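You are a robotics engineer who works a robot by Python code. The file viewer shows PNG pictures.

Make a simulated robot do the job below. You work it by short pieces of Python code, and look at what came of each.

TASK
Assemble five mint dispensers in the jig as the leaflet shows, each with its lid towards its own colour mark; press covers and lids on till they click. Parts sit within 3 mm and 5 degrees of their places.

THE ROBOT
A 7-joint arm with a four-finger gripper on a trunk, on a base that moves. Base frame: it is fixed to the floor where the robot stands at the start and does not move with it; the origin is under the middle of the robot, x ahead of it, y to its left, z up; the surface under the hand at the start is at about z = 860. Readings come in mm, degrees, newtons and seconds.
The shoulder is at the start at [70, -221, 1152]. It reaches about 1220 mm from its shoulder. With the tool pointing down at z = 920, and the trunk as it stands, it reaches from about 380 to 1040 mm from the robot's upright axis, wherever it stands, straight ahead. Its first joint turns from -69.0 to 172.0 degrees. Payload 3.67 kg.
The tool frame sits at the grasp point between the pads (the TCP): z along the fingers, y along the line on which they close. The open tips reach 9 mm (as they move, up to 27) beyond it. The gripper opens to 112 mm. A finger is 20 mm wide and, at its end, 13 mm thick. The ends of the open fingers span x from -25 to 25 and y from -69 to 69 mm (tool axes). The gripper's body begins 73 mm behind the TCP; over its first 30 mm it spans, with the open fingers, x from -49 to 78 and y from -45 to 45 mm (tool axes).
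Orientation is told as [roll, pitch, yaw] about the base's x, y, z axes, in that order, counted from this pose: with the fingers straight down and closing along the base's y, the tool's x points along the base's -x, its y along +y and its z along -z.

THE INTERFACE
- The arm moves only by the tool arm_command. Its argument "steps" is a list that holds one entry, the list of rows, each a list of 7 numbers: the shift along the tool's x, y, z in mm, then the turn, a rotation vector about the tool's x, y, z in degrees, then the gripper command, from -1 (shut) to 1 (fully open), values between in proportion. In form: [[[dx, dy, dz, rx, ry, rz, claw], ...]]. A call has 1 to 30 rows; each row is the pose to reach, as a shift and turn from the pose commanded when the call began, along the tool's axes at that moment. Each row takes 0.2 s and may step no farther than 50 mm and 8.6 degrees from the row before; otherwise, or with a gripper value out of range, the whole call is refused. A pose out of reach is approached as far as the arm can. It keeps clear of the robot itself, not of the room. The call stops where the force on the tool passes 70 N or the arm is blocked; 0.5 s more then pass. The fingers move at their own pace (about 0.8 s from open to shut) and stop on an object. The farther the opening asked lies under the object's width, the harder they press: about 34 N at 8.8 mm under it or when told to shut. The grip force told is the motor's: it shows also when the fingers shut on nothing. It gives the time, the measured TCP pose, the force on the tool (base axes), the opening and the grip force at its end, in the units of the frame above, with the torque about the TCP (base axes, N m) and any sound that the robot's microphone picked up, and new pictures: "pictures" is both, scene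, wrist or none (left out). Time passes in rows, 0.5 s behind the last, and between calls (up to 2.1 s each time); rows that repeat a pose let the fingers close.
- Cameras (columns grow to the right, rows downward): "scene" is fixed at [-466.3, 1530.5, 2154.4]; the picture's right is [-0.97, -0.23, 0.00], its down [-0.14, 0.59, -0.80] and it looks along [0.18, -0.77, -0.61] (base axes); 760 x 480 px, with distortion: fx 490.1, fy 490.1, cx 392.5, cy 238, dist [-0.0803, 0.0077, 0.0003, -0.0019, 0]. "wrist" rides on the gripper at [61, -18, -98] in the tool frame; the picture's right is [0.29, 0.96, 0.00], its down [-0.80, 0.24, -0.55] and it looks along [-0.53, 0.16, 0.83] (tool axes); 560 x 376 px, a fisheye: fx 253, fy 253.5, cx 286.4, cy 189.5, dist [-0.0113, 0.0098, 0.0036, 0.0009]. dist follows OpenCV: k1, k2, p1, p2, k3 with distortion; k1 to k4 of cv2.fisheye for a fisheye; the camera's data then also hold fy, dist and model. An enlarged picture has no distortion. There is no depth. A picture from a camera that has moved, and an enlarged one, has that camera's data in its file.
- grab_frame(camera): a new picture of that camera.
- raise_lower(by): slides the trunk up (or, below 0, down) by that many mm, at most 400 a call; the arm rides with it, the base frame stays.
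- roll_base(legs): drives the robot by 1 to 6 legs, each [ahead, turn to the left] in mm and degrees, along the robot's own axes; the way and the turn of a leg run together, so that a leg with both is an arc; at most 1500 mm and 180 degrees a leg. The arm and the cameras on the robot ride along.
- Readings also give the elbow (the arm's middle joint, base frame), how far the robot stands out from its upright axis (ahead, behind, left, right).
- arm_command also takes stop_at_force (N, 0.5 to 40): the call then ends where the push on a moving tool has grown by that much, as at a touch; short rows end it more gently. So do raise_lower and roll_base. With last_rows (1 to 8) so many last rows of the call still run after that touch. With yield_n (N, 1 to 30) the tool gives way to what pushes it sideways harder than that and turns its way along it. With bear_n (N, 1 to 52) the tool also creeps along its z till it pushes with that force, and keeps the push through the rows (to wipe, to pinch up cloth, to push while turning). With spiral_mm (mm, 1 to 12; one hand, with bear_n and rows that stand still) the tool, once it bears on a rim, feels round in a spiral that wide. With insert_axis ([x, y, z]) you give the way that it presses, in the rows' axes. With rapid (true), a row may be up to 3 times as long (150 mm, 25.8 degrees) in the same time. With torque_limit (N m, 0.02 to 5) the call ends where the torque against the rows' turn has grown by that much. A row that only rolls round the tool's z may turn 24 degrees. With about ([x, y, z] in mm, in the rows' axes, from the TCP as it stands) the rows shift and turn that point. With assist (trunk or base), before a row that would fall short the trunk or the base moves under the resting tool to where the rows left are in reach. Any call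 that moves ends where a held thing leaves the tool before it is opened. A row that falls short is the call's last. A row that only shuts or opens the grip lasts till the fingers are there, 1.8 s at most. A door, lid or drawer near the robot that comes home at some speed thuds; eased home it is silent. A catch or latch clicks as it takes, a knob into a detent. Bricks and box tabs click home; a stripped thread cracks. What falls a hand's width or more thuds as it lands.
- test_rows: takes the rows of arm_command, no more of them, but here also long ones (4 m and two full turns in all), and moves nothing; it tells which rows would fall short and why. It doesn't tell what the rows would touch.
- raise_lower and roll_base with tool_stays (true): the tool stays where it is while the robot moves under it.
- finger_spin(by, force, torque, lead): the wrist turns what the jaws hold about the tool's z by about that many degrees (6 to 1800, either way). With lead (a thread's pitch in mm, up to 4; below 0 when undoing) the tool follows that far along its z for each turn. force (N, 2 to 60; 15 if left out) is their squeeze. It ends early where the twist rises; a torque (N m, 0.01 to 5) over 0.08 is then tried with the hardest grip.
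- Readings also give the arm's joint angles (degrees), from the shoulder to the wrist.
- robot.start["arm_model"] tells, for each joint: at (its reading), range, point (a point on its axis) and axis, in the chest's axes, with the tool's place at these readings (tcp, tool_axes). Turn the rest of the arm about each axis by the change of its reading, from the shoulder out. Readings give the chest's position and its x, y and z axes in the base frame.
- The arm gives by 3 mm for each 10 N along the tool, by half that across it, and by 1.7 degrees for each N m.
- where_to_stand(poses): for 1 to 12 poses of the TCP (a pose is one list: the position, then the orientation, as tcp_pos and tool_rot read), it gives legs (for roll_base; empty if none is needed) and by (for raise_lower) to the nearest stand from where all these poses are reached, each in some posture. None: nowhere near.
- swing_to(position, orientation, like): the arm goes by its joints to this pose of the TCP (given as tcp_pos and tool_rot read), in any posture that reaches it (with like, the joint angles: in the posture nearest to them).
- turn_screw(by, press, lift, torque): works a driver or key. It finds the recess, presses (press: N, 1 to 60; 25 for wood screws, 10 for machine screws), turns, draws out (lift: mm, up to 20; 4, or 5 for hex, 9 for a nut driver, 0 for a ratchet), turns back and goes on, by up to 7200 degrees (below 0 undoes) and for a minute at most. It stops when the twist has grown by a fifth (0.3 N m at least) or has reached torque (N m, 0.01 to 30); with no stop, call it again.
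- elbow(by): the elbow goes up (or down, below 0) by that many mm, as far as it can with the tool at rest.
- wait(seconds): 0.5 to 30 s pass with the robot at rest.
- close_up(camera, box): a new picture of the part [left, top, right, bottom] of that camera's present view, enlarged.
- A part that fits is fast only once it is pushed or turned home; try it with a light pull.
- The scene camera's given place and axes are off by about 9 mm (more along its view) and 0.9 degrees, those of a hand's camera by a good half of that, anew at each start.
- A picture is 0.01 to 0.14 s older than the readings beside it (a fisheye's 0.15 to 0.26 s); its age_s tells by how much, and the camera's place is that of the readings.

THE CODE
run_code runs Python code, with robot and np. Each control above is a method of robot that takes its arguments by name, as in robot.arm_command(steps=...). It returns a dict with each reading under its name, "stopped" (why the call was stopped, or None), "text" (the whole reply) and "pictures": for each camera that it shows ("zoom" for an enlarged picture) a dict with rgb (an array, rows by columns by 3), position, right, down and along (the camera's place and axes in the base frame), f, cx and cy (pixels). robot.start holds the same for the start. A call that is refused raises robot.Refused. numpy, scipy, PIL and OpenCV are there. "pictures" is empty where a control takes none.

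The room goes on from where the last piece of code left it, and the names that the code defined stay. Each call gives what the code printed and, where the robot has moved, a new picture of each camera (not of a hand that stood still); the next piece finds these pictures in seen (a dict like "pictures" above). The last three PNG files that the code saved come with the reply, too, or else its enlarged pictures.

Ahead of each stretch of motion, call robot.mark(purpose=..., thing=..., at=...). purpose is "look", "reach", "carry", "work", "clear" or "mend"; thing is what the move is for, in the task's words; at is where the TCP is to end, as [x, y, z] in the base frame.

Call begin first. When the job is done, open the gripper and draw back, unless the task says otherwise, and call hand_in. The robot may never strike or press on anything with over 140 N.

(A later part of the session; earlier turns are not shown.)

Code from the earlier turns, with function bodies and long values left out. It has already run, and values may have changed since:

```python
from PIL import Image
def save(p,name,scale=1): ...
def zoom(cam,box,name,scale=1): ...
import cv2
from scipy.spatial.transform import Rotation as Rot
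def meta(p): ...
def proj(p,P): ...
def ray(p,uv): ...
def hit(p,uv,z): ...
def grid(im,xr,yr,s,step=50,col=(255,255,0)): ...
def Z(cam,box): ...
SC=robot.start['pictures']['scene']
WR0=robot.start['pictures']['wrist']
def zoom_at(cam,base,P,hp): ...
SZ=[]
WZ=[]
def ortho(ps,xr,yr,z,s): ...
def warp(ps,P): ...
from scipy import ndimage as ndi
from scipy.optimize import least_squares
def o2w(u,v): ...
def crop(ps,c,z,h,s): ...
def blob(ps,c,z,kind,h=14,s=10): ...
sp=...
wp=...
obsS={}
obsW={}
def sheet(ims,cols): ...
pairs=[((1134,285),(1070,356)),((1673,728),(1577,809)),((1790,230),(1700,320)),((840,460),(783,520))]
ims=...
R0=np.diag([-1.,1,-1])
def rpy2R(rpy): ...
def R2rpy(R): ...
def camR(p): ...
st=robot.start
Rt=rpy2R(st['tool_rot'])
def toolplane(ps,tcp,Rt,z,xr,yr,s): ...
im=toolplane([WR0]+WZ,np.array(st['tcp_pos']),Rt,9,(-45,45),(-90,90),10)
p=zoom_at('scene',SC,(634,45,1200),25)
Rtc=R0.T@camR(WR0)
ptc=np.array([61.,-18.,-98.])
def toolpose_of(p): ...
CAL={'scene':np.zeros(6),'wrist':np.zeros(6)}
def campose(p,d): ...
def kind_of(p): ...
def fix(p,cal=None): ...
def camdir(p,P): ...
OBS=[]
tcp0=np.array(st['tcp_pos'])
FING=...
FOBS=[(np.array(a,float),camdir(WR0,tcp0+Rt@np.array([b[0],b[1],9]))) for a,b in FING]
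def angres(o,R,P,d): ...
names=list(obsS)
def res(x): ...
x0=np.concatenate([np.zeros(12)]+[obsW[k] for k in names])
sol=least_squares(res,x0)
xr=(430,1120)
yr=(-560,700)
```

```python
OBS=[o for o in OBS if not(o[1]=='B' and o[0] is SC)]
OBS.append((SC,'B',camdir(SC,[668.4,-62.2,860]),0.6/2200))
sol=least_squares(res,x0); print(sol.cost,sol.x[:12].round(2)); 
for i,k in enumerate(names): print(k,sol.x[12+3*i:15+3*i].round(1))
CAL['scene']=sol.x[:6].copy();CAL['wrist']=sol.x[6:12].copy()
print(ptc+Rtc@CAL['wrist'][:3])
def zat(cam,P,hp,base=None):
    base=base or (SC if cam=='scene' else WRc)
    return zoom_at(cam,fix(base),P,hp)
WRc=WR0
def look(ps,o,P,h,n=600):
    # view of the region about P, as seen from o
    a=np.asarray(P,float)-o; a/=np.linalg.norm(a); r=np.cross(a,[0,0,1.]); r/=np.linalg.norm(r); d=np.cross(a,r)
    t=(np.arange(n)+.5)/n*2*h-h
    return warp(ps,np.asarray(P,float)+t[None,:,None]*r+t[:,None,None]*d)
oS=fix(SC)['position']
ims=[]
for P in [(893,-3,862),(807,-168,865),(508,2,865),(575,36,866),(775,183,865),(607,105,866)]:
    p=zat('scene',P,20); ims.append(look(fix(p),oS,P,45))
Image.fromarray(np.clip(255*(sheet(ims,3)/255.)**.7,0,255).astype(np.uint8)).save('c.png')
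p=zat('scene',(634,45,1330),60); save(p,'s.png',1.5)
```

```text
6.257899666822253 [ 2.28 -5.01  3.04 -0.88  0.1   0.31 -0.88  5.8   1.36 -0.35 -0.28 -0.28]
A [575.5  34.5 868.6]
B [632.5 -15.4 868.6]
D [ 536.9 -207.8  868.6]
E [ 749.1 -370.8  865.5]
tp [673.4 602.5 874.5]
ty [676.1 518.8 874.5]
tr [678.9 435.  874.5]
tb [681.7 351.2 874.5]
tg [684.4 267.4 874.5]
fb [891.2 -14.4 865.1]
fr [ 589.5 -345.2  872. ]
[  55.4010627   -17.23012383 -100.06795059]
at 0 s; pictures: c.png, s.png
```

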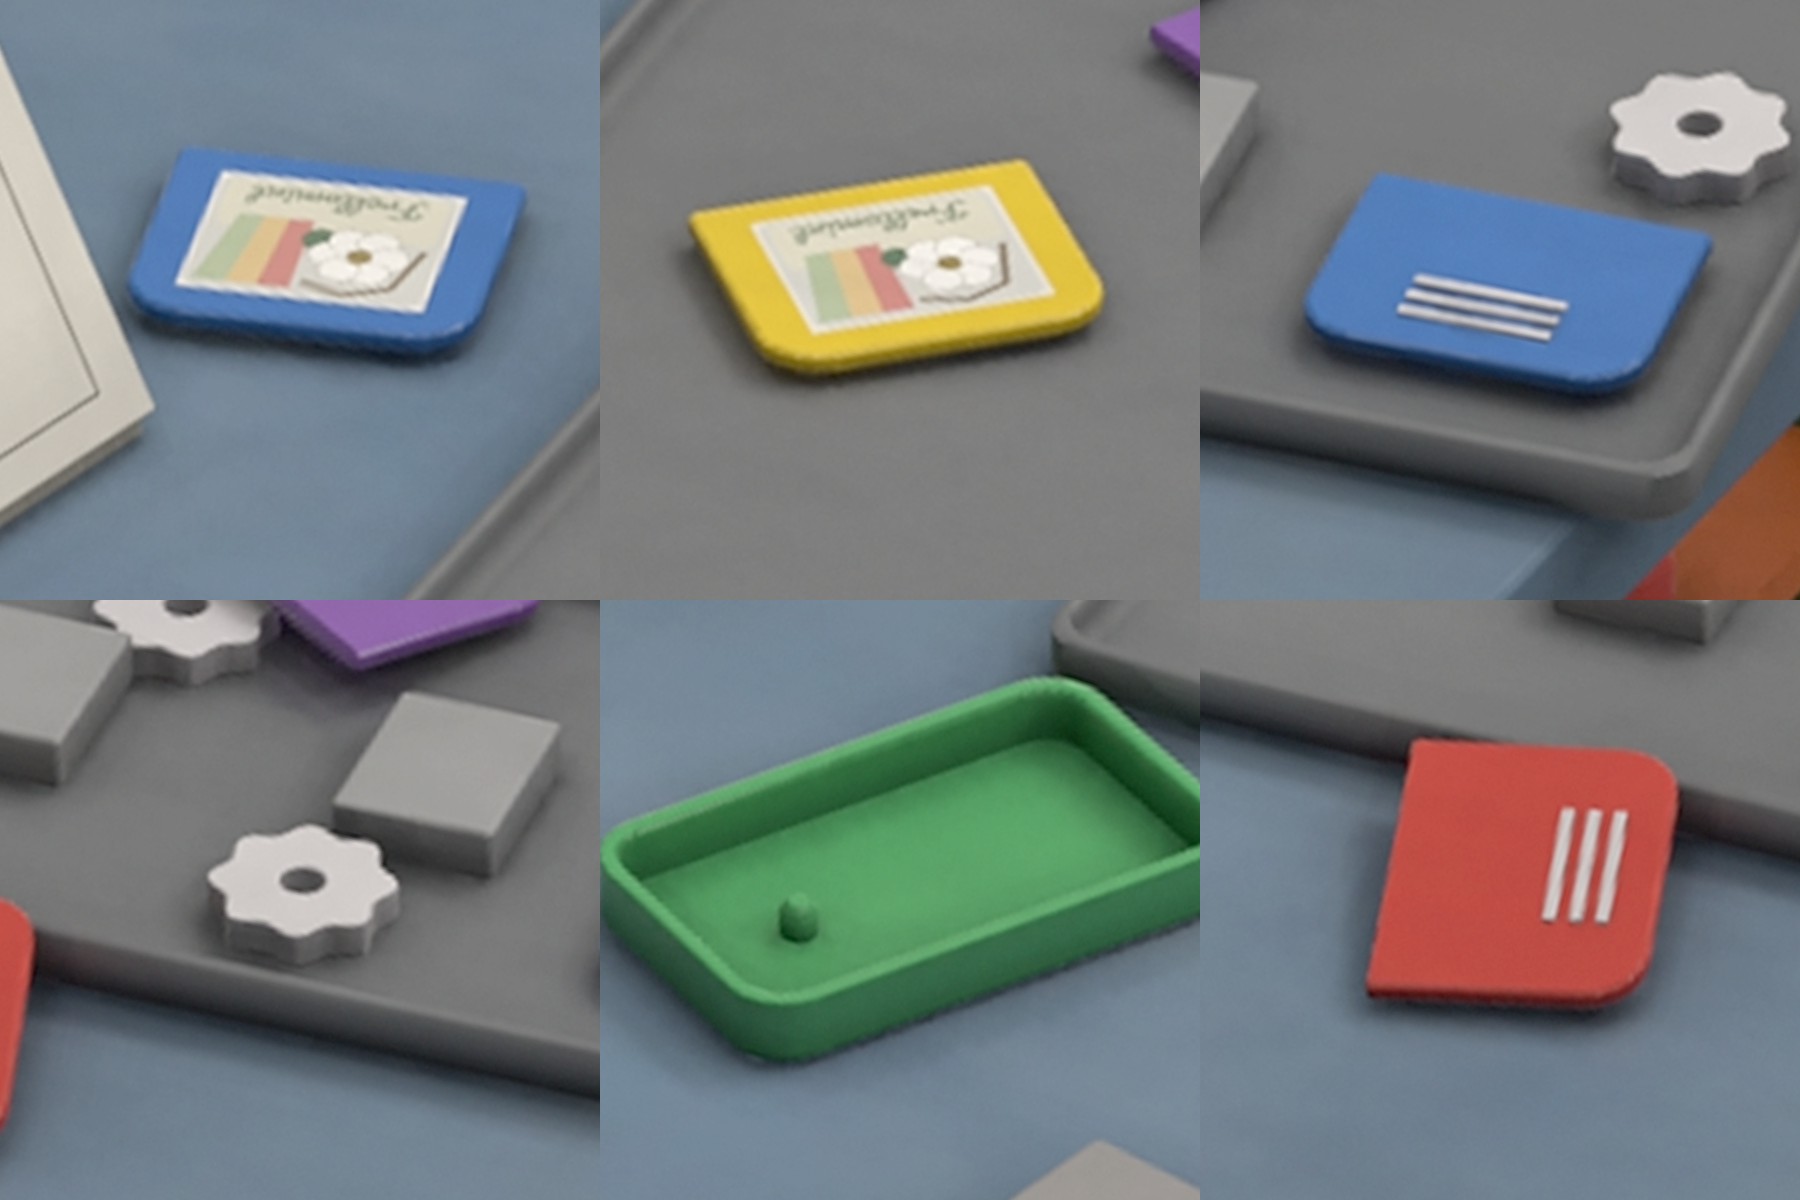

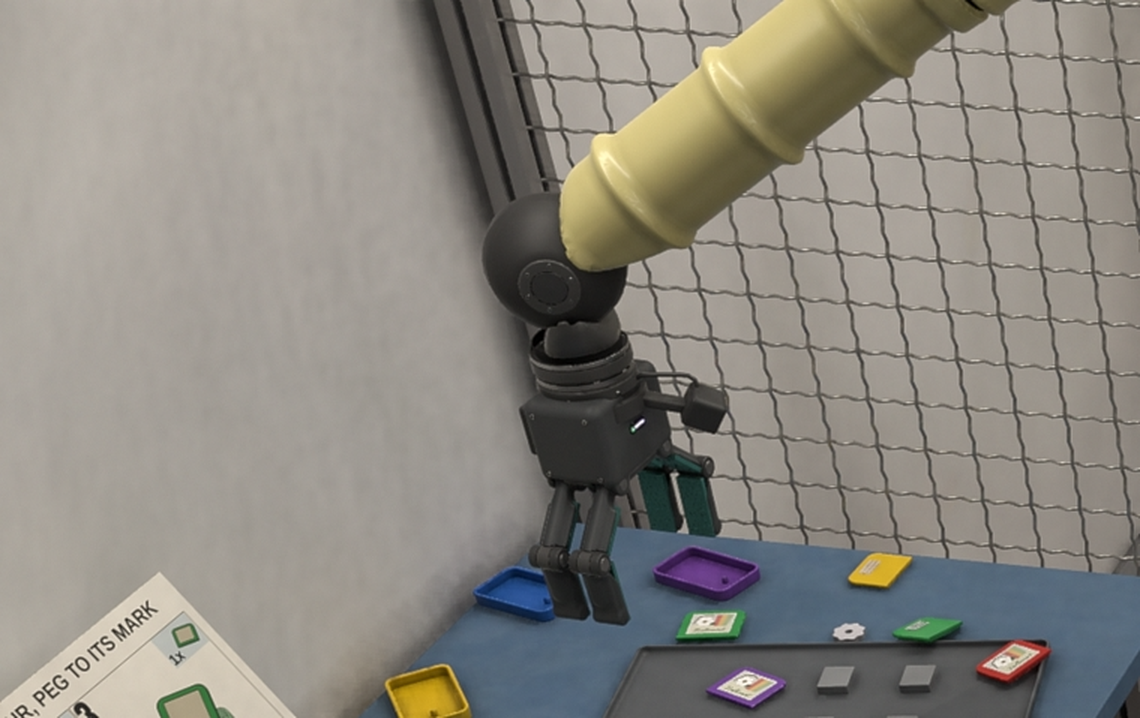

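```python
def rrect(x0,x1,hw,r0,r1,z,step=2.0):
    # closed ccw outline; r0 radius at the x0 end, r1 at the x1 end. fixed sample counts. returns pts, outward normals
    P=[];N=[]
    def line(a,b,n,k):
        for t in (np.arange(k)+.5)/k*.92+.04: P.append(np.array(a)*(1-t)+np.array(b)*t); N.append(n)
    def arc(c,r,a0):
        for a in np.radians(a0+np.array([15,35,55,75.])): n=np.array([np.cos(a),np.sin(a)]); P.append(np.array(c)+r*n); N.append(n)
    k=24
    line((x1,-hw+r1),(x1,hw-r1),(1,0),k)
    if r1>0: arc((x1-r1,hw-r1),r1,0)
    line((x1-r1,hw),(x0+r0,hw),(0,1),k)
    if r0>0: arc((x0+r0,hw-r0),r0,90)
    line((x0,hw-r0),(x0,-hw+r0),(-1,0),k)
    if r0>0: arc((x0+r0,-hw+r0),r0,180)
    line((x0+r0,-hw),(x1-r1,-hw),(0,-1),k)
    if r1>0: arc((x1-r1,-hw+r1),r1,270)
    P=np.array(P);N=np.array(N,float)
    return np.c_[P,np.full(len(P),z)],np.c_[N,np.zeros(len(N))]
def circ(c,r,z,k=24):
    a=np.arange(k)/k*2*np.pi; N=np.c_[np.cos(a),np.sin(a),0*a]; return N*r+[c[0],c[1],z],N
# a model is a list of (pts, normals, where, feature): where 'all'/'far'/'near'; feature 'hue' (part colour inside), 'up' (brighter inside), 'down'
DIM={'shell':dict(L=84,W=54,r=8.5,H=12,t=2.5),
     'cover':dict(L=42,W=54,r=8.5,t=2.5,lx0=-15,lx1=15,lw=19.5),
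     'lid':dict(L=42,W=54,r=8.5,t=2.5,sx=10,sp=4,sw=1,sl=11,sh=.5),
     'wheel':dict(rh=3.4)}
def model(kind,D):
    if kind=='shell':   # origin: rim centre, +x to the peg
        L,W,r,H,t=[D[k] for k in 'L W r H t'.split()]
        return [rrect(-L/2,L/2,W/2,r,r,0)+('far','hue'),rrect(-L/2,L/2,W/2,r,r,-H)+('near','hue'),
                rrect(-L/2,L/2,W/2,r,r,0)+('near','up'),rrect(-L/2+t,L/2-t,W/2-t,r-t,r-t,0)+('far','down')]
    if kind=='cover':   # origin: top centre, +x to the square edge (towards the mark)
        L,W,r,t=[D[k] for k in 'L W r t'.split()]
        return [rrect(-L/2,L/2,W/2,r,0,0)+('far','hue'),rrect(-L/2,L/2,W/2,r,0,-t)+('near','hue'),rrect(D['lx0'],D['lx1'],D['lw'],0,0,0.1)+('all','white')]
    if kind=='lid':     # +x to the round edge (towards the mark)
        L,W,r,t=[D[k] for k in 'L W r t'.split()]
        m=[rrect(-L/2,L/2,W/2,0,r,0)+('far','hue'),rrect(-L/2,L/2,W/2,0,r,-t)+('near','hue')]
        for i in (-1,0,1):
            P,N=rrect(D['sx']+i*D['sp']-D['sw'],D['sx']+i*D['sp']+D['sw'],D['sl'],0,0,D['sh']); s=np.r_[2:24:3,35,36,50:72:3,83,84]
            m.append((P[s],N[s],'all','white'))
        return m
    if kind=='wheel': return [circ((0,0),D['rh'],0)+('all','down')]
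COL={'green':(50,130,60),'red':(180,35,30),'blue':(35,85,165),'yellow':(200,160,25),'purple':(110,45,140)}
def feat(rgb,f,col):
    a=rgb.astype(np.float32)
    if f in('up','down'): g=np.log(a.sum(2)+15); return g if f=='up' else -g
    if f=='white': return a.min(2)/100
    c=(a+2)/(a.sum(2,keepdims=True)+6); r,g,b=c[...,0],c[...,1],c[...,2]
    return 3*{'green':g-np.maximum(r,b)*.5-.25*(r+b),'red':r-.5*(g+b),'blue':b-.5*(r+g),'yellow':.5*(r+g)-b,'purple':.5*(r+b)-g}[col]
def T(p,R):
    M=np.eye(4);M[:3,:3]=R;M[:3,3]=p;return M
def Rz(a): return Rot.from_euler('z',a,degrees=True).as_matrix()
def PT(x,y,z,yaw): return T([x,y,z],Rz(yaw))
def desc(M):
    n=M[:3,2]; return 'pos %s yaw %.2f tilt %.1f (n %s)'%(M[:3,3].round(2),np.degrees(np.arctan2(M[1,0],M[0,0])),np.degrees(np.arccos(min(1,abs(n[2])))),n.round(3))
def edges(p,M,mod,col,rng,occ=None):
    out=[]; o=np.asarray(p['position']); h,w=p['rgb'].shape[:2]
    for j,(P,N,where,f) in enumerate(mod):
        X=P@M[:3,:3].T+M[:3,3]; Nn=N@M[:3,:3].T; tt=np.cross(M[:3,2],Nn)
        v=o-X; dist=np.linalg.norm(v,axis=1); c=(v*Nn).sum(1)/dist
        ok={'all':np.ones(len(P),bool),'far':c<0.0,'near':c>(0.0 if f=='hue' else .12)}[where]
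        if where=='far' and f=='down': ok=c<-.12
        if occ is not None: ok&=~occ(o,X)
        uv=proj(p,X); t2=proj(p,X+.1*tt)-uv; sc=np.linalg.norm(t2,axis=1)/.1; t2/=np.linalg.norm(t2,axis=1)[:,None]
        n2=np.c_[t2[:,1],-t2[:,0]]; dn=((proj(p,X+.1*Nn)-uv)*n2).sum(1); n2*=np.sign(dn)[:,None]
        ok&=(uv[:,0]>4)&(uv[:,0]<w-5)&(uv[:,1]>4)&(uv[:,1]<h-5)
        key=(f,col); cache=p.setdefault('_f',{})
        if key not in cache: cache[key]=cv2.GaussianBlur(feat(p['rgb'],f,col),(0,0),1.0)
        F=cache[key]; s=np.linspace(-1,1,41)
        for i in np.where(ok)[0]:
            R_=max(rng*sc[i],2.5); ss=s*R_
            q=uv[i]+ss[:,None,None]*n2[i]+np.array([-2,-1,0,1,2.])[None,:,None]*t2[i]
            pr=ndi.map_coordinates(F,[q[...,1],q[...,0]],order=1,mode='nearest').mean(1)
            g=-np.gradient(ndi.gaussian_filter1d(pr,max(.5,.7/(ss[1]-ss[0])),mode='nearest'),ss)
            k=np.argmax(g*np.exp(-.5*(s/.9)**2))
            while 0<k<40 and max(g[k-1],g[k+1])>g[k]: k+=1 if g[k+1]>g[k-1] else -1
            if k in(0,40) or g[k]<.008: continue
            d=ss[k]+(ss[1]-ss[0])*.5*(g[k-1]-g[k+1])/(g[k-1]-2*g[k]+g[k+1]-1e-9)
            out.append((j,i,*(uv[i]+d*n2[i]),*n2[i],sc[i],g[k]))
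    return np.array(out).reshape(-1,8)
def apply(M,d):
    return T(M[:3,3]+d[:3],Rot.from_rotvec(d[3:],degrees=True).as_matrix()@M[:3,:3])
def eres(p,M,mod,E):
    if len(E)==0: return np.zeros(0)
    P=np.array([mod[int(j)][0][int(i)] for j,i in E[:,:2]]); uv=proj(p,P@M[:3,:3].T+M[:3,3])
    return ((uv-E[:,2:4])*E[:,4:6]).sum(1)/E[:,6]
def fit(ps,kind,col,M,free=(0,1,5),dims=(),rngs=(3,2,1.2,.8,.6),occ=None,D=None,wts=None):
    D=dict(D or DIM[kind]); free=list(free); wts=wts or [1]*len(ps)
    for rng in rngs:
        mod=model(kind,D); Es=[edges(p,M,mod,col,rng,occ if kind_of2(p)=='wrist' else None) for p in ps]
        def un(x):
            d=np.zeros(6); d[free]=x[:len(free)]; D2=dict(D)
            for k,v in zip(dims,x[len(free):]): D2[k]=D[k]+v
            return apply(M,d),D2
        def r(x):
            M2,D2=un(x); m2=model(kind,D2) if dims else mod
            return np.concatenate([eres(p,M2,m2,E)*w for p,E,w in zip(ps,Es,wts)]+[x*.01])
        so=least_squares(r,np.zeros(len(free)+len(dims)),loss='cauchy',f_scale=max(.12,rng/6)); M,D=un(so.x)
    rr=so.fun[:-len(so.x)]
    return dict(M=M,D=D,E=Es,n=len(rr),med=float(np.median(np.abs(rr))),inl=float((np.abs(rr)<.3).mean()),kind=kind,ps=ps)
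def kind_of2(p): return 'scene' if p['position'][2]>2000 else 'wrist'
def show(F,n=600):
    ims=[]; mod=model(F['kind'],F['D']); M=F['M']
    for p,E in zip(F['ps'],F['E']):
        allp=np.concatenate([m[0] for m in mod]); 
        if F['kind']=='wheel': allp=circ((0,0),16,0)[0]
        uv=proj(p,allp@M[:3,:3].T+M[:3,3]); c=(uv.min(0)+uv.max(0))/2; h=(uv.max(0)-uv.min(0)).max()*.6; s=n/2/h
        A=np.array([[s,0,n/2-s*c[0]],[0,s,n/2-s*c[1]]]); im=cv2.warpAffine(p['rgb'],A,(n,n),flags=cv2.INTER_CUBIC)
        im=(255*(im/255.)**.75).astype(np.uint8)
        rr=eres(p,M,mod,E)
        for e,x in zip(E,rr):
            q=proj(p,M[:3,:3]@mod[int(e[0])][0][int(e[1])]+M[:3,3]); q=(q-c)*s+n/2
            cv2.circle(im,(int(q[0]*16),int(q[1]*16)),20,(0,255,255) if abs(x)<.3 else (255,0,255),-1,cv2.LINE_AA,4)
        ims.append(im)
    return ims
def rep(n,F): print(n,desc(F['M']),'n',F['n'],'med %.2f inl %.2f'%(F['med'],F['inl']))
RAW={}
ims=[]
for n,kind,col,M,hw,dims in [('gs','shell','green',PT(773,177,871.5,76),34,('L','W','r','H','t')),('bc','cover','blue',PT(894,-12,865,-61),30,('L','W','r','t','lx0','lx1','lw'))]:
    RAW[n]=[zat('wrist',M[:3,3],hw),zat('scene',M[:3,3],20)]
    ims+= [grid(crop([fix(p)],M[:2,3],M[2,3],50,6),(M[0,3]-50,M[0,3]+50),(M[1,3]-50,M[1,3]+50),6,10) for p in RAW[n]]
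M=PT(508,2,868,0); RAW['bl']=[zat('wrist',M[:3,3],30),zat('scene',M[:3,3],20)]
ims+= [grid(crop([fix(p)],M[:2,3],M[2,3],50,6),(M[0,3]-50,M[0,3]+50),(M[1,3]-50,M[1,3]+50),6,10) for p in RAW['bl']]
Image.fromarray(sheet(ims[0::2]+ims[1::2],3)).save('c.png')
```

```text
at 0 s; pictures: c.png
```

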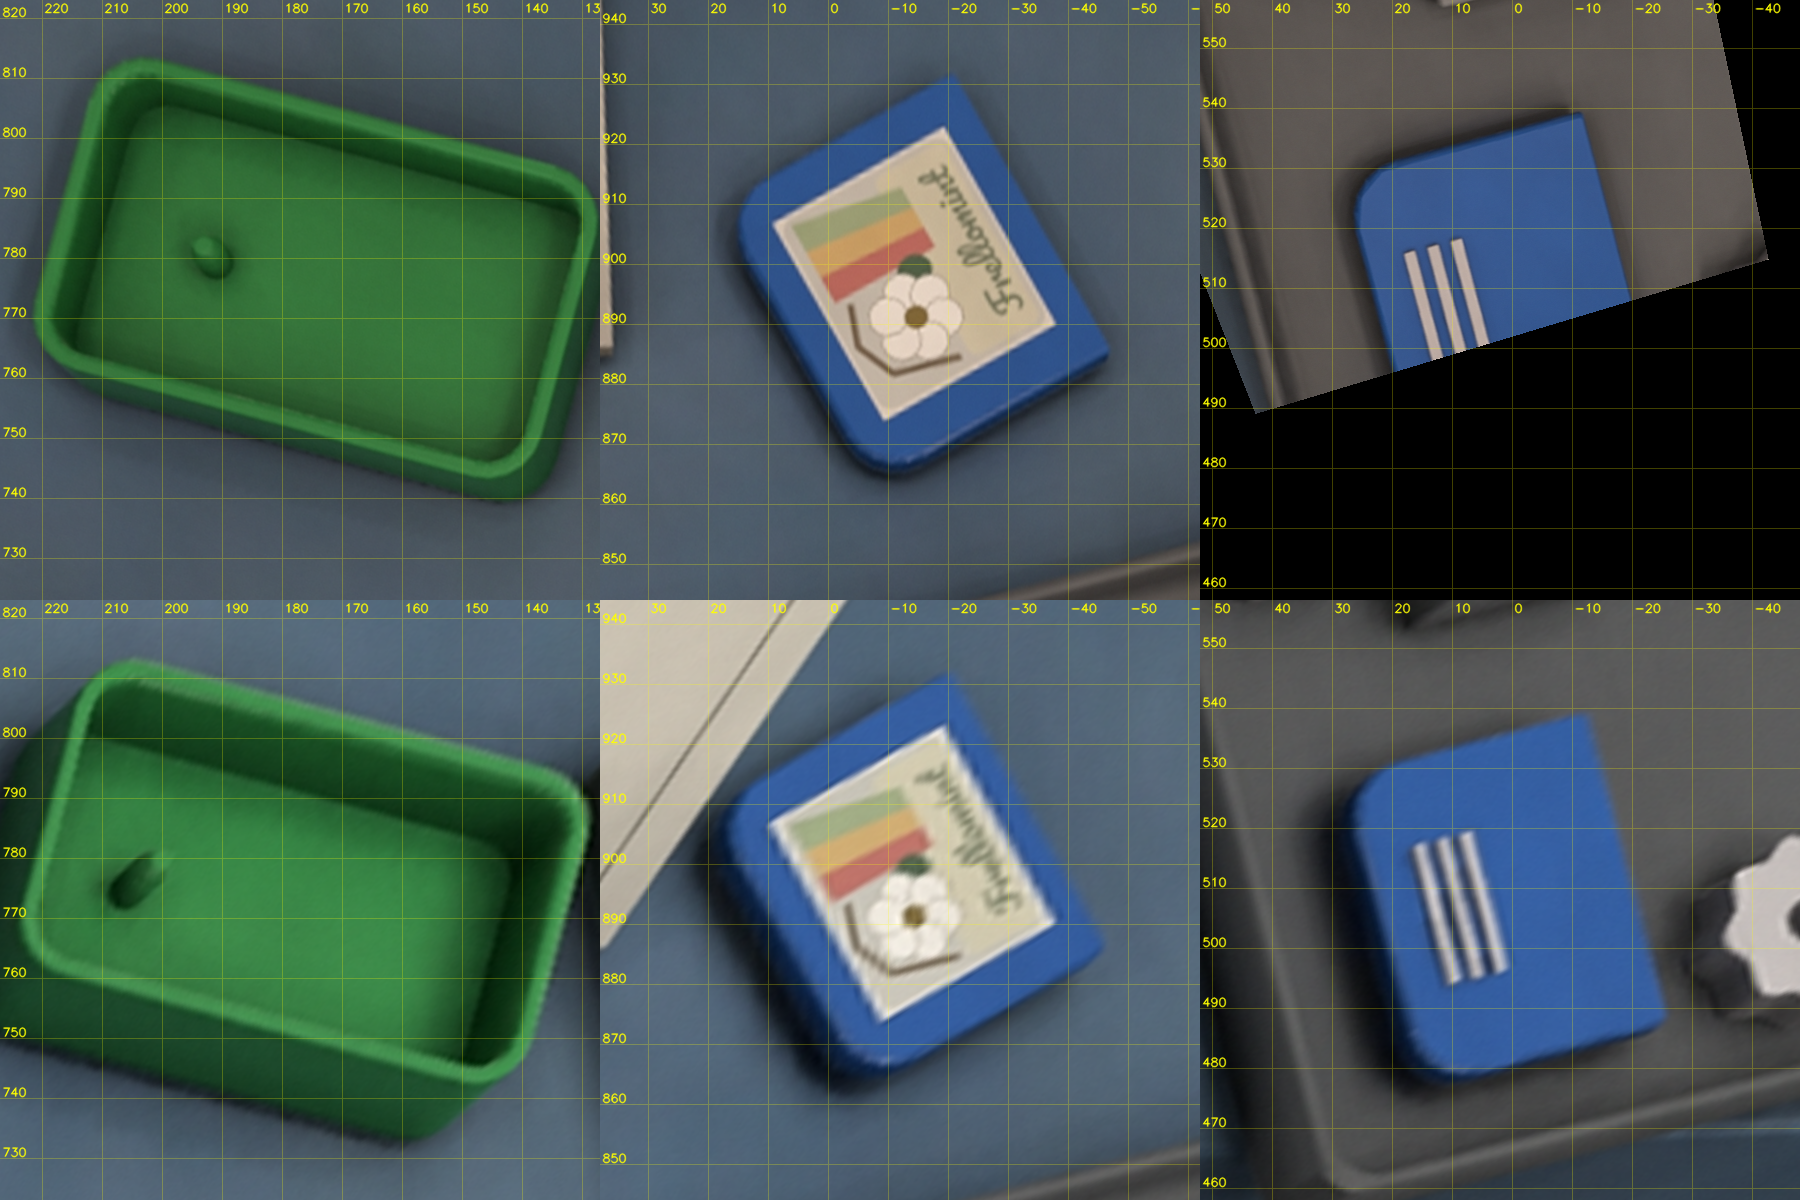

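```python
DIM['cover'].update(L=43,W=53,lx0=-16,lx1=16,lw=18.5); DIM['lid'].update(L=40,W=53,sx=8,sl=12); DIM['shell'].update(W=53)
Fg=fit(fix(RAW['gs']),'shell','green',PT(778,174.5,872.3,76),free=(0,1,2,5),dims=('L','W','r','H','t'),rngs=(2,1.5,1,.8,.6,.6)); rep('gs',Fg); print(Fg['D'])
Fc=fit(fix(RAW['bc']),'cover','blue',PT(898,-14,865.3,-60.5),free=(0,1,2,5),dims=('L','W','r','t','lx0','lx1','lw'),rngs=(2,1.5,1,.8,.6,.6)); rep('bc',Fc); print(Fc['D'])
Fl=fit(fix(RAW['bl']),'lid','blue',PT(509,2,868.5,104),free=(0,1,2,5),dims=('L','W','r','t','sx','sp','sw','sl','sh'),rngs=(2,1.5,1,.8,.6,.6)); rep('bl',Fl); print(Fl['D'])
ims=show(Fg)+show(Fc)+show(Fl)
Image.fromarray(sheet(ims[0::2]+ims[1::2],3)).save('c.png')
```

```text
gs pos [779.03 174.9  870.16] yaw 75.01 tilt 0.0 (n [0. 0. 1.]) n 443 med 0.08 inl 0.89
{'L': np.float64(87.6539414010323), 'W': np.float64(53.826631660455156), 'r': np.float64(9.939765877825744), 'H': np.float64(10.241857628056305), 't': np.float64(3.054163318104927)}
bc pos [898.63 -14.39 864.61] yaw -60.49 tilt 0.0 (n [0. 0. 1.]) n 400 med 0.06 inl 0.95
{'L': np.float64(44.75022899299954), 'W': np.float64(53.093065586896806), 'r': np.float64(9.78319919829748), 't': np.float64(3.310179042898241), 'lx0': np.float64(-16.620866514285982), 'lx1': np.float64(16.572845065353242), 'lw': np.float64(19.041895740793898)}
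bl pos [507.96   1.45 868.35] yaw 104.95 tilt 0.0 (n [0. 0. 1.]) n 265 med 0.05 inl 0.92
{'L': np.float64(41.79964598512877), 'W': np.float64(53.69257808965311), 'r': np.float64(10.31990809120336), 't': np.float64(2.4777162462948743), 'sx': np.float64(9.04589367504254), 'sp': np.float64(4.035481105967452), 'sw': np.float64(1.0280362521548758), 'sl': np.float64(11.996068145723898), 'sh': np.float64(1.0602789408107838)}
at 0 s; pictures: c.png
```

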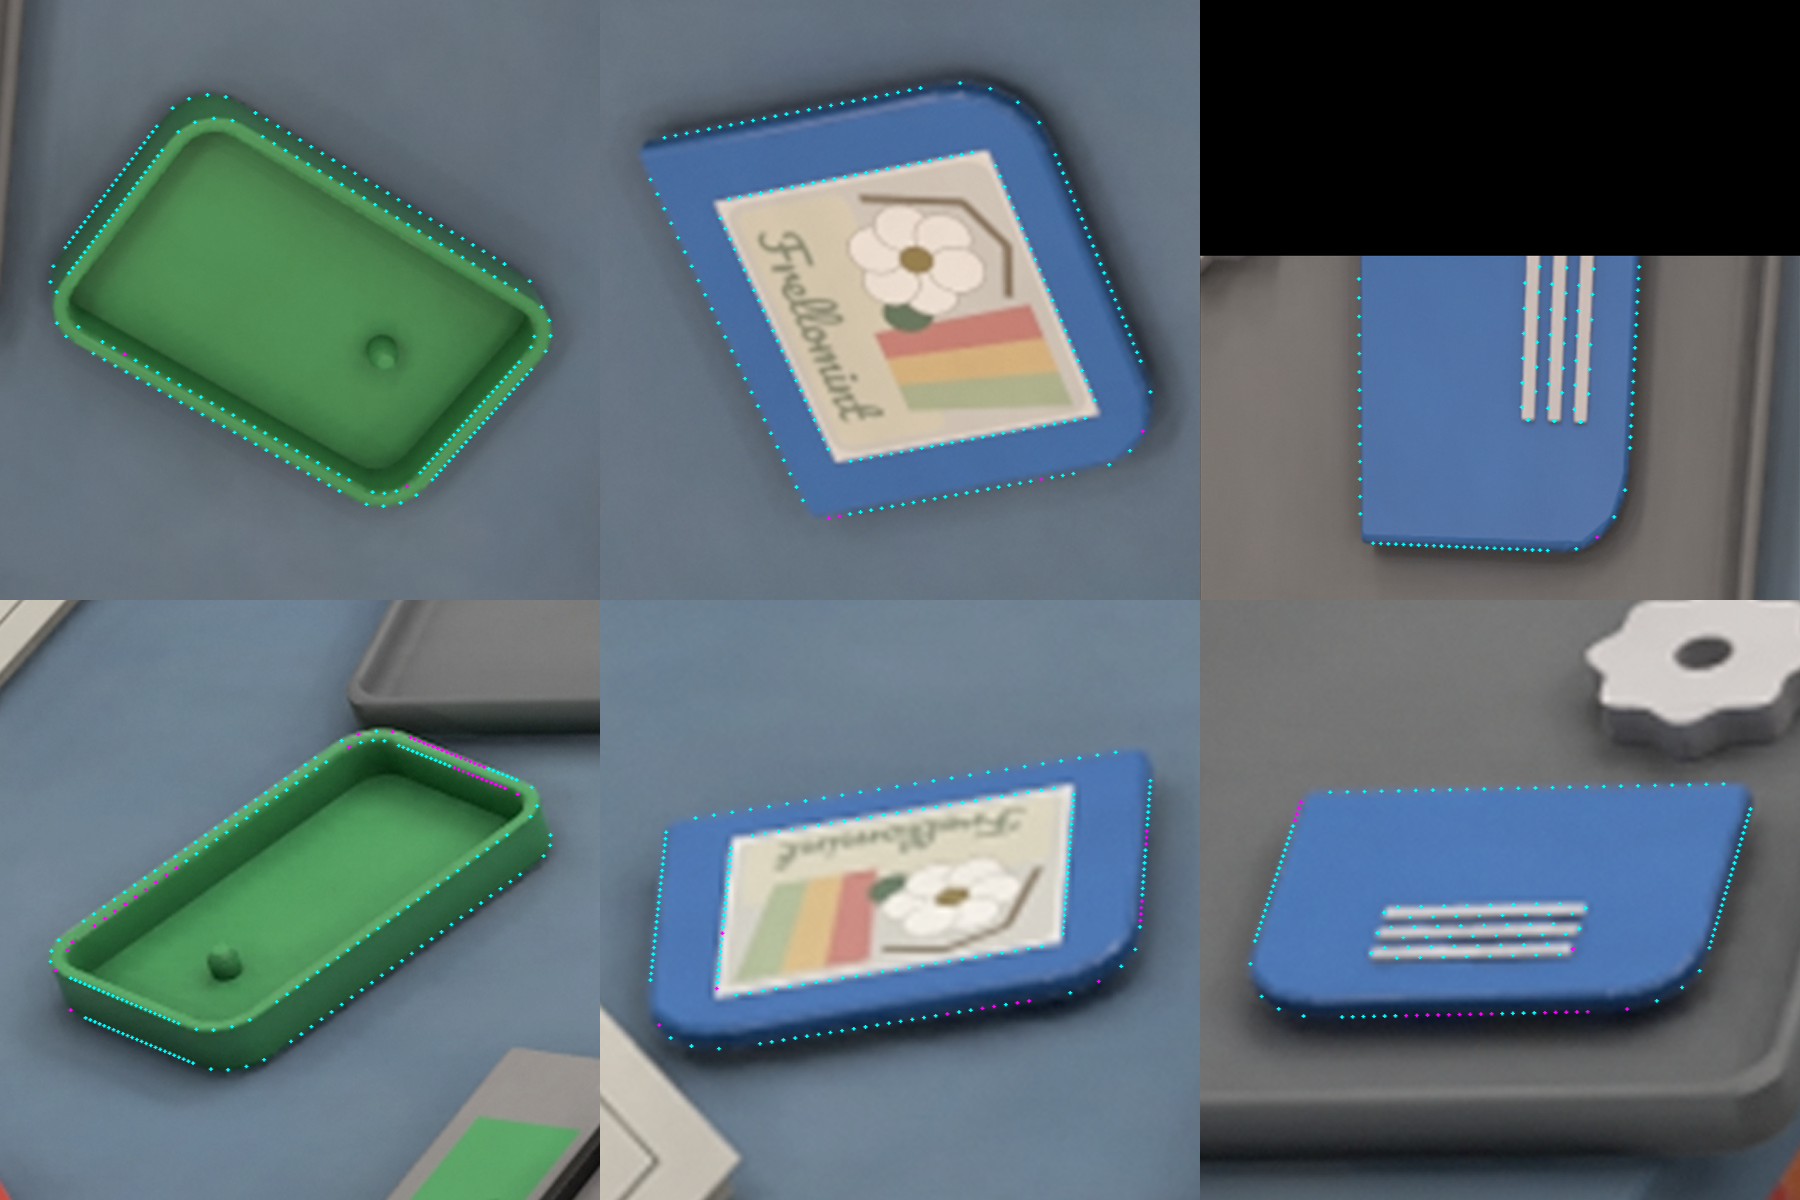

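```python
DIM['shell']=dict(L=87.8,W=53.9,r=10,H=10.6,t=3.05); DIM['cover']=dict(L=44.8,W=53.5,r=10,t=2.8,lx0=-16.6,lx1=16.6,lw=19.05); DIM['lid']=dict(L=41.8,W=53.7,r=10,t=2.6,sx=9.05,sp=4.03,sw=1.02,sl=12,sh=1.0)
init={'gs':('shell','green',779,174.9,870.3,75,1),'rs':('shell','red',808,312,870.3,52,0),'ys':('shell','yellow',1044,-181,870.3,134,0),'bs':('shell','blue',1056,-360,870.3,168,0),'ps':('shell','purple',923,-436,870.3,168,1),
'bc':('cover','blue',898.6,-14.4,864.8,-60.5,1),'yc':('cover','yellow',815,-177,868,-35,0),'pc':('cover','purple',794,-269,868,77,0),'gc':('cover','green',875,-356,865,105,0),'rc':('cover','red',587,-359,872,162,1),
'bl':('lid','blue',508,1.5,868.4,105,1),'rl':('lid','red',606,103,868,-150,1),'pl':('lid','purple',620,-40,872,-105,1),'gl':('lid','green',682,-388,868,-5,1),'yl':('lid','yellow',773,-478,865,0,1)}
ims=[];ims2=[]
for n,(kind,col,x,y,z,yaw,w) in init.items():
    if n not in RAW: RAW[n]=([zat('wrist',(x,y,z),34)] if w else [])+[zat('scene',(x,y,z),20)]
    for p in RAW[n]:
        im=grid(crop([fix(p)],(x,y),z,55,3.3),(x-55,x+55),(y-55,y+55),3.3,20)
        P=model(kind,DIM[kind])[0][0]@Rz(yaw).T
        for q in P: cv2.circle(im,(int((55-q[1])*3.3),int((55-q[0])*3.3)),1,(0,255,255),-1)
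        cv2.putText(im,n,(150,350),0,.6,(255,255,255),1)
        if n not in('gs','bc','bl'): ims.append(im)
Image.fromarray(sheet(ims,5)).save('c.png')
```

```text
at 0 s; pictures: c.png
```

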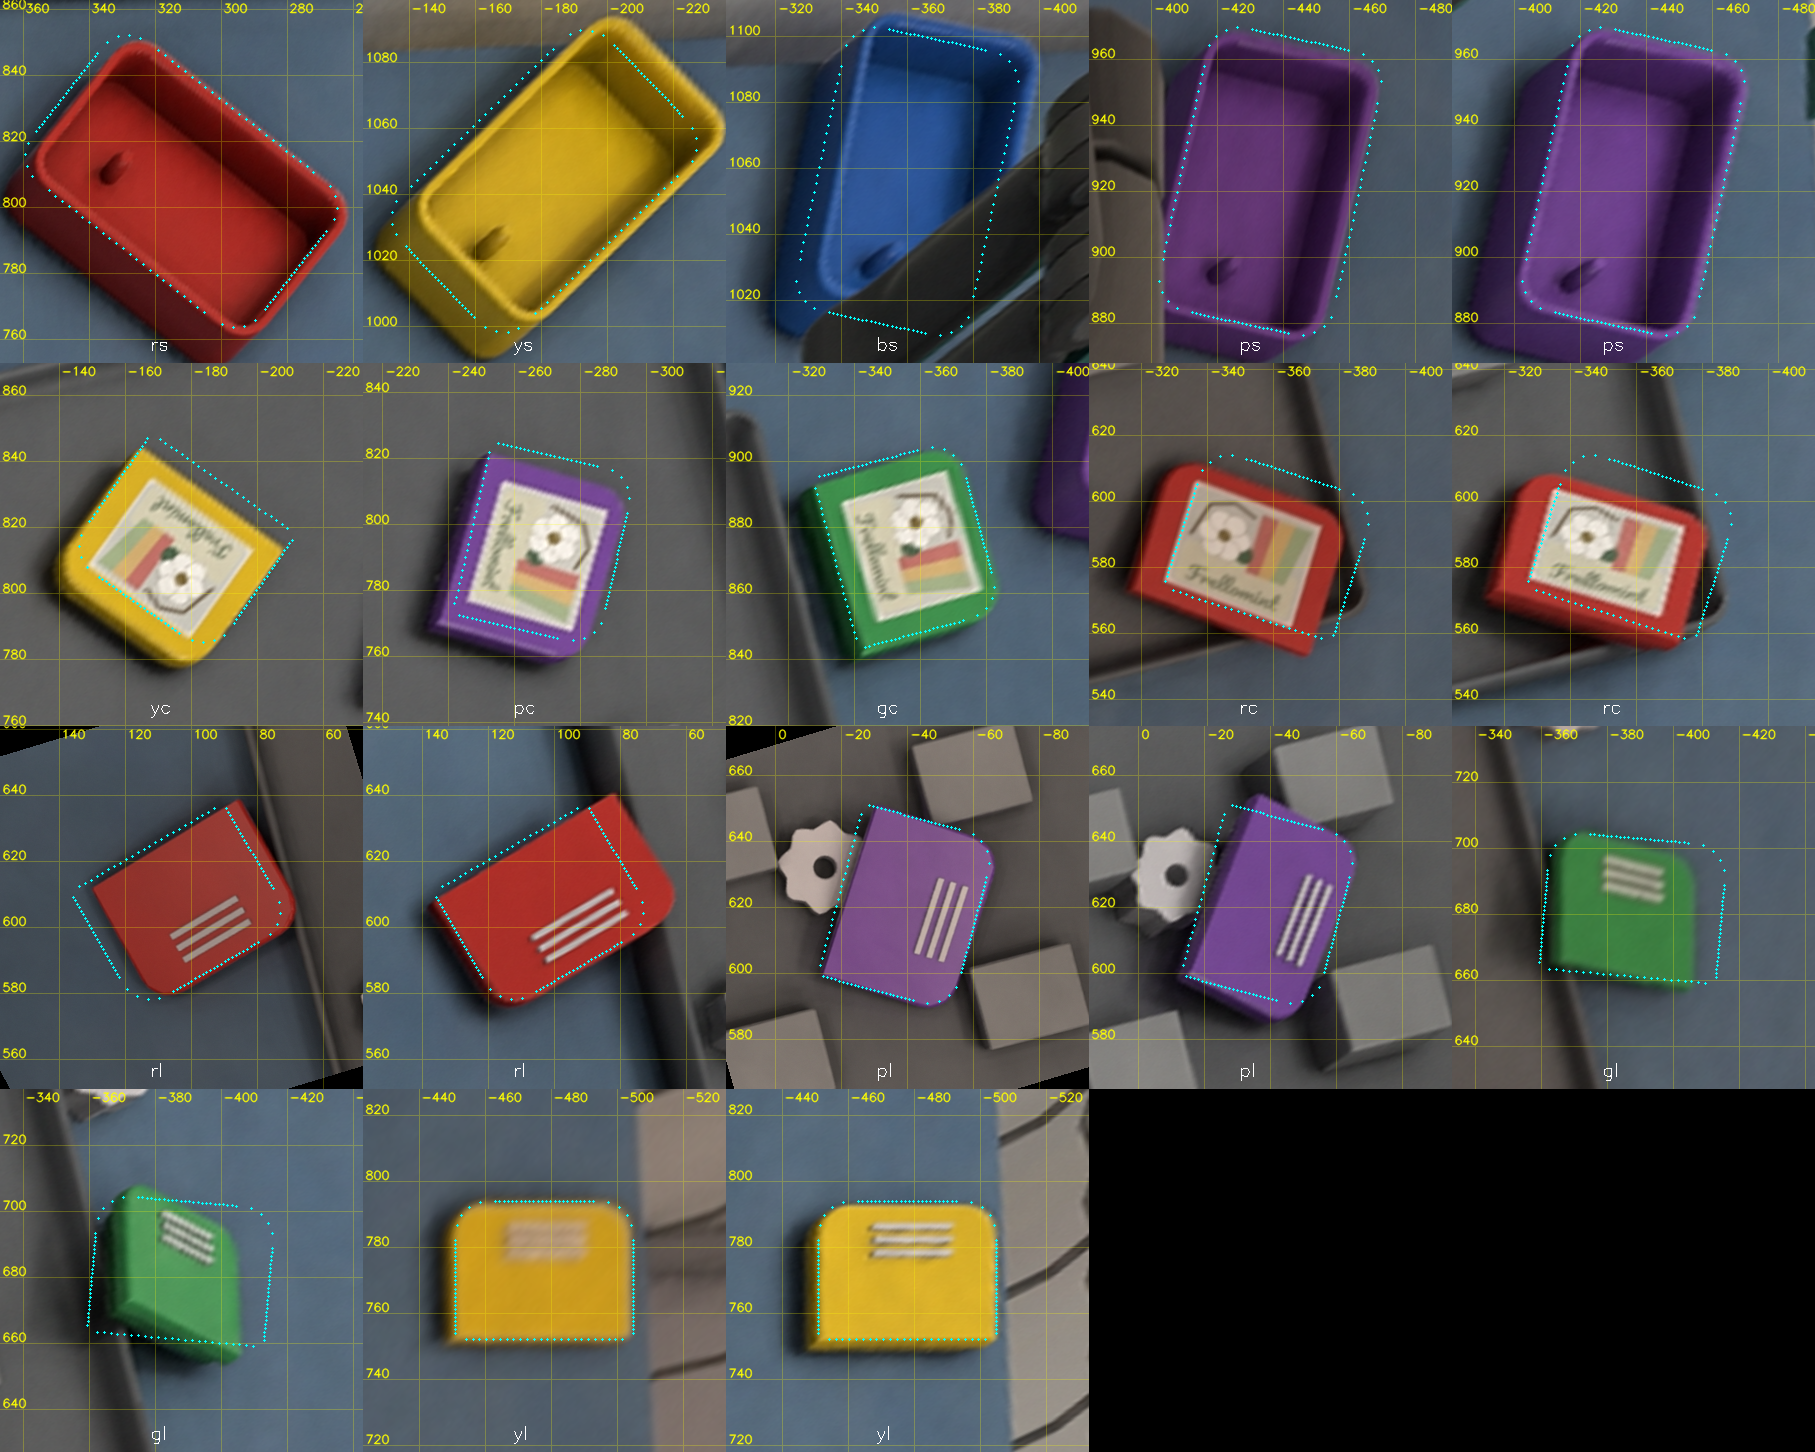

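```python
def tiltM(x,y,z,yaw,az,t):  # normal leans towards azimuth az by t
    a=np.radians(az); return T([x,y,z],Rot.from_rotvec(np.array([-np.sin(a),np.cos(a),0])*t,degrees=True).as_matrix()@Rz(yaw))
i2={'gs':PT(779,174.9,870.3,75),'rs':PT(807,310,870.3,52),'ys':PT(1048,-189,870.3,134),'bs':PT(1060,-366,870.3,168),'ps':PT(923,-436,870.3,168),
'bc':PT(898.6,-14.4,864.8,-60.5),'yc':PT(811,-175,868,-36),'pc':PT(791,-266,868,77),'gc':PT(875,-356,865,105),'bl':PT(508,1.5,868.4,105),'yl':PT(772,-478,865,0),
'rc':tiltM(583,-350,872,160,50,9),'rl':tiltM(608,100,869.5,-150,105,13),'pl':tiltM(621,-40,873,-106,-130,12),'gl':tiltM(681,-385,869,-7,-75,13)}
PART={};ims=[]
for n,M in i2.items():
    kind,col=init[n][:2]; tl=n in('rc','rl','pl','gl'); two=len(RAW[n])==2
    F=fit(fix(RAW[n]),kind,col,M,free=(0,1,2,3,4,5) if tl else ((0,1,2,5) if two else (0,1,5)),rngs=(3,2.5,2,1.5,1,.8,.6,.6)); rep(n,F); PART[n]=F['M']; 
    if n not in('gs','bc','bl'): ims+=show(F,360)
Image.fromarray(sheet(ims,5)).save('c.png')
```

```text
gs pos [779.02 174.87 870.24] yaw 75.05 tilt 0.0 (n [0. 0. 1.]) n 443 med 0.14 inl 0.88
rs pos [805.92 309.1  870.3 ] yaw 51.36 tilt 0.0 (n [0. 0. 1.]) n 175 med 0.06 inl 0.77
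ys pos [1047.58 -189.18  870.3 ] yaw 134.59 tilt 0.0 (n [0. 0. 1.]) n 176 med 0.10 inl 0.87
bs pos [1060.26 -366.32  870.3 ] yaw 168.41 tilt 0.0 (n [0. 0. 1.]) n 158 med 0.11 inl 0.61
ps pos [ 918.65 -430.92  873.37] yaw 166.34 tilt 0.0 (n [0. 0. 1.]) n 420 med 0.29 inl 0.52
bc pos [898.56 -14.37 864.61] yaw -60.44 tilt 0.0 (n [0. 0. 1.]) n 400 med 0.07 inl 0.82
yc pos [ 810.86 -173.54  868.  ] yaw -35.70 tilt 0.0 (n [0. 0. 1.]) n 200 med 0.13 inl 0.75
pc pos [ 789.99 -266.44  868.  ] yaw 73.98 tilt 0.0 (n [0. 0. 1.]) n 200 med 0.22 inl 0.68
gc pos [ 874.11 -356.76  865.  ] yaw 107.18 tilt 0.0 (n [0. 0. 1.]) n 200 med 0.17 inl 0.62
bl pos [507.97   1.46 868.41] yaw 104.97 tilt 0.0 (n [0. 0. 1.]) n 265 med 0.05 inl 0.91
yl pos [ 772.42 -477.66  864.92] yaw 0.37 tilt 0.0 (n [0. 0. 1.]) n 314 med 0.26 inl 0.52
rc pos [ 584.07 -350.11  872.47] yaw 157.28 tilt 8.1 (n [0.134 0.042 0.99 ]) n 400 med 0.13 inl 0.70
rl pos [607.29  98.25 868.09] yaw -150.58 tilt 8.2 (n [-0.034  0.138  0.99 ]) n 328 med 0.08 inl 0.90
pl pos [618.71 -41.56 872.52] yaw -106.35 tilt 10.5 (n [-0.127 -0.131  0.983]) n 328 med 0.09 inl 0.85
gl pos [ 680.81 -383.87  870.54] yaw -6.16 tilt 13.0 (n [ 0.054 -0.218  0.975]) n 311 med 0.25 inl 0.56
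at 0 s; pictures: c.png
```

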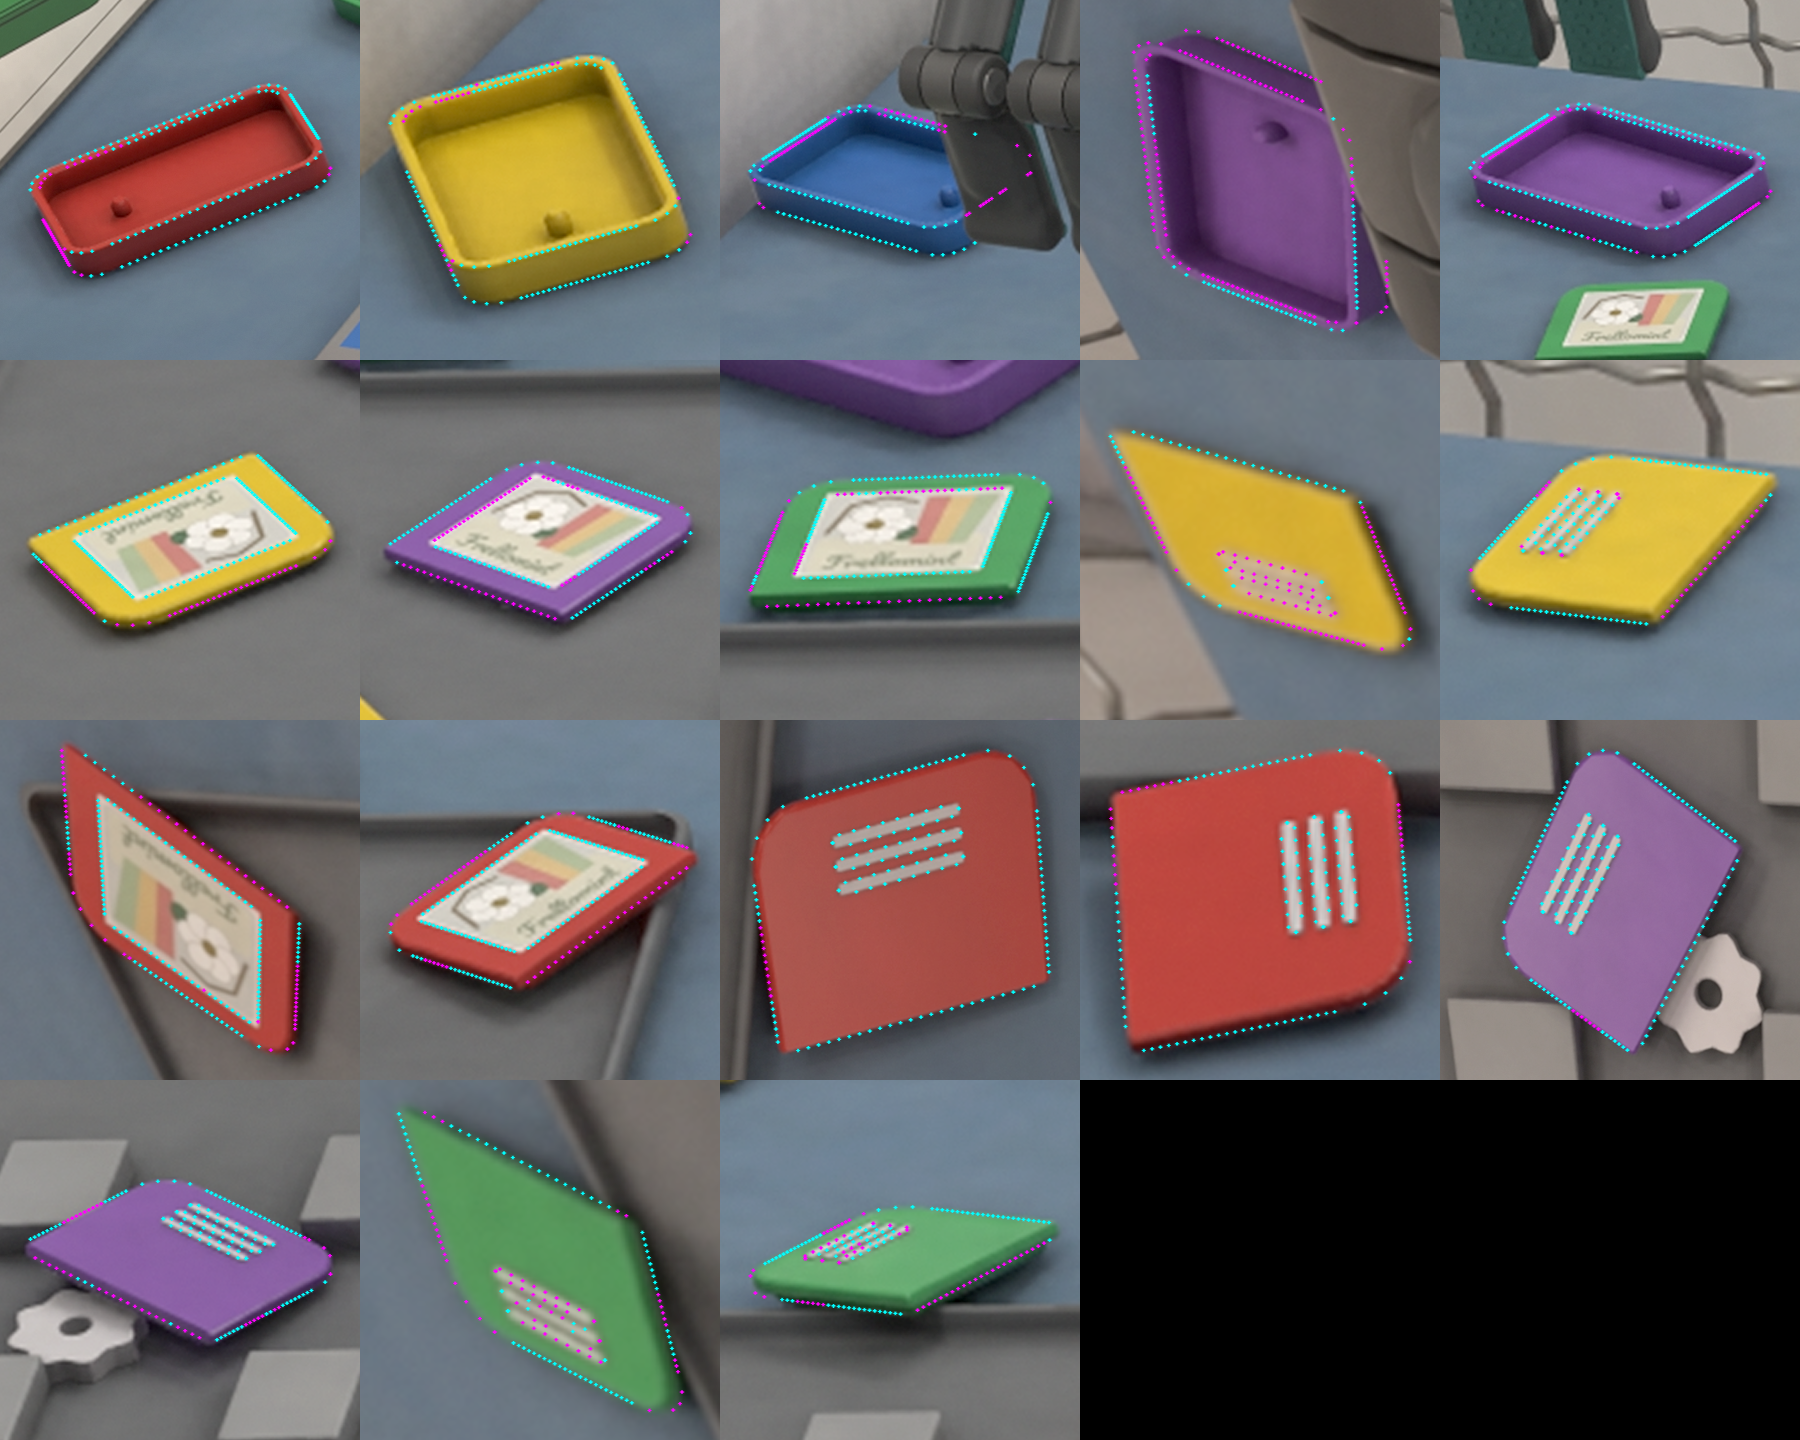

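```python
RAW['jig']=[zat('wrist',(630,268,875),36),zat('scene',(630,268,875),20)]
ims=[grid(crop([fix(p)],(635,268),z,70,6.5),(565,705),(198,338),6.5,10) for z in (874.5,) for p in RAW['jig']]
Image.fromarray(sheet(ims,2)).save('c.png')
def partview(ps,M,z,hx,hy,s,step=5):
    X=hx-(np.arange(int(2*hx*s))+.5)/s; Y=hy-(np.arange(int(2*hy*s))+.5)/s
    Q=np.stack([X[:,None]+0*Y[None],Y[None]+0*X[:,None],np.full((len(X),len(Y)),float(z))],-1)
    im=warp(ps,Q@M[:3,:3].T+M[:3,3]); im=(255*(im/255.)**.75).astype(np.uint8)
    return grid(im,(-hx,hx),(-hy,hy),s,step) if step else im
ims=[partview([fix(p)],PART['gs'],z,48,30,7,10) for z in(-8.5,-2.5) for p in RAW['gs']]
Image.fromarray(sheet(ims,4)).save('d.png')
```

```text
at 0 s; pictures: c.png, d.png
```

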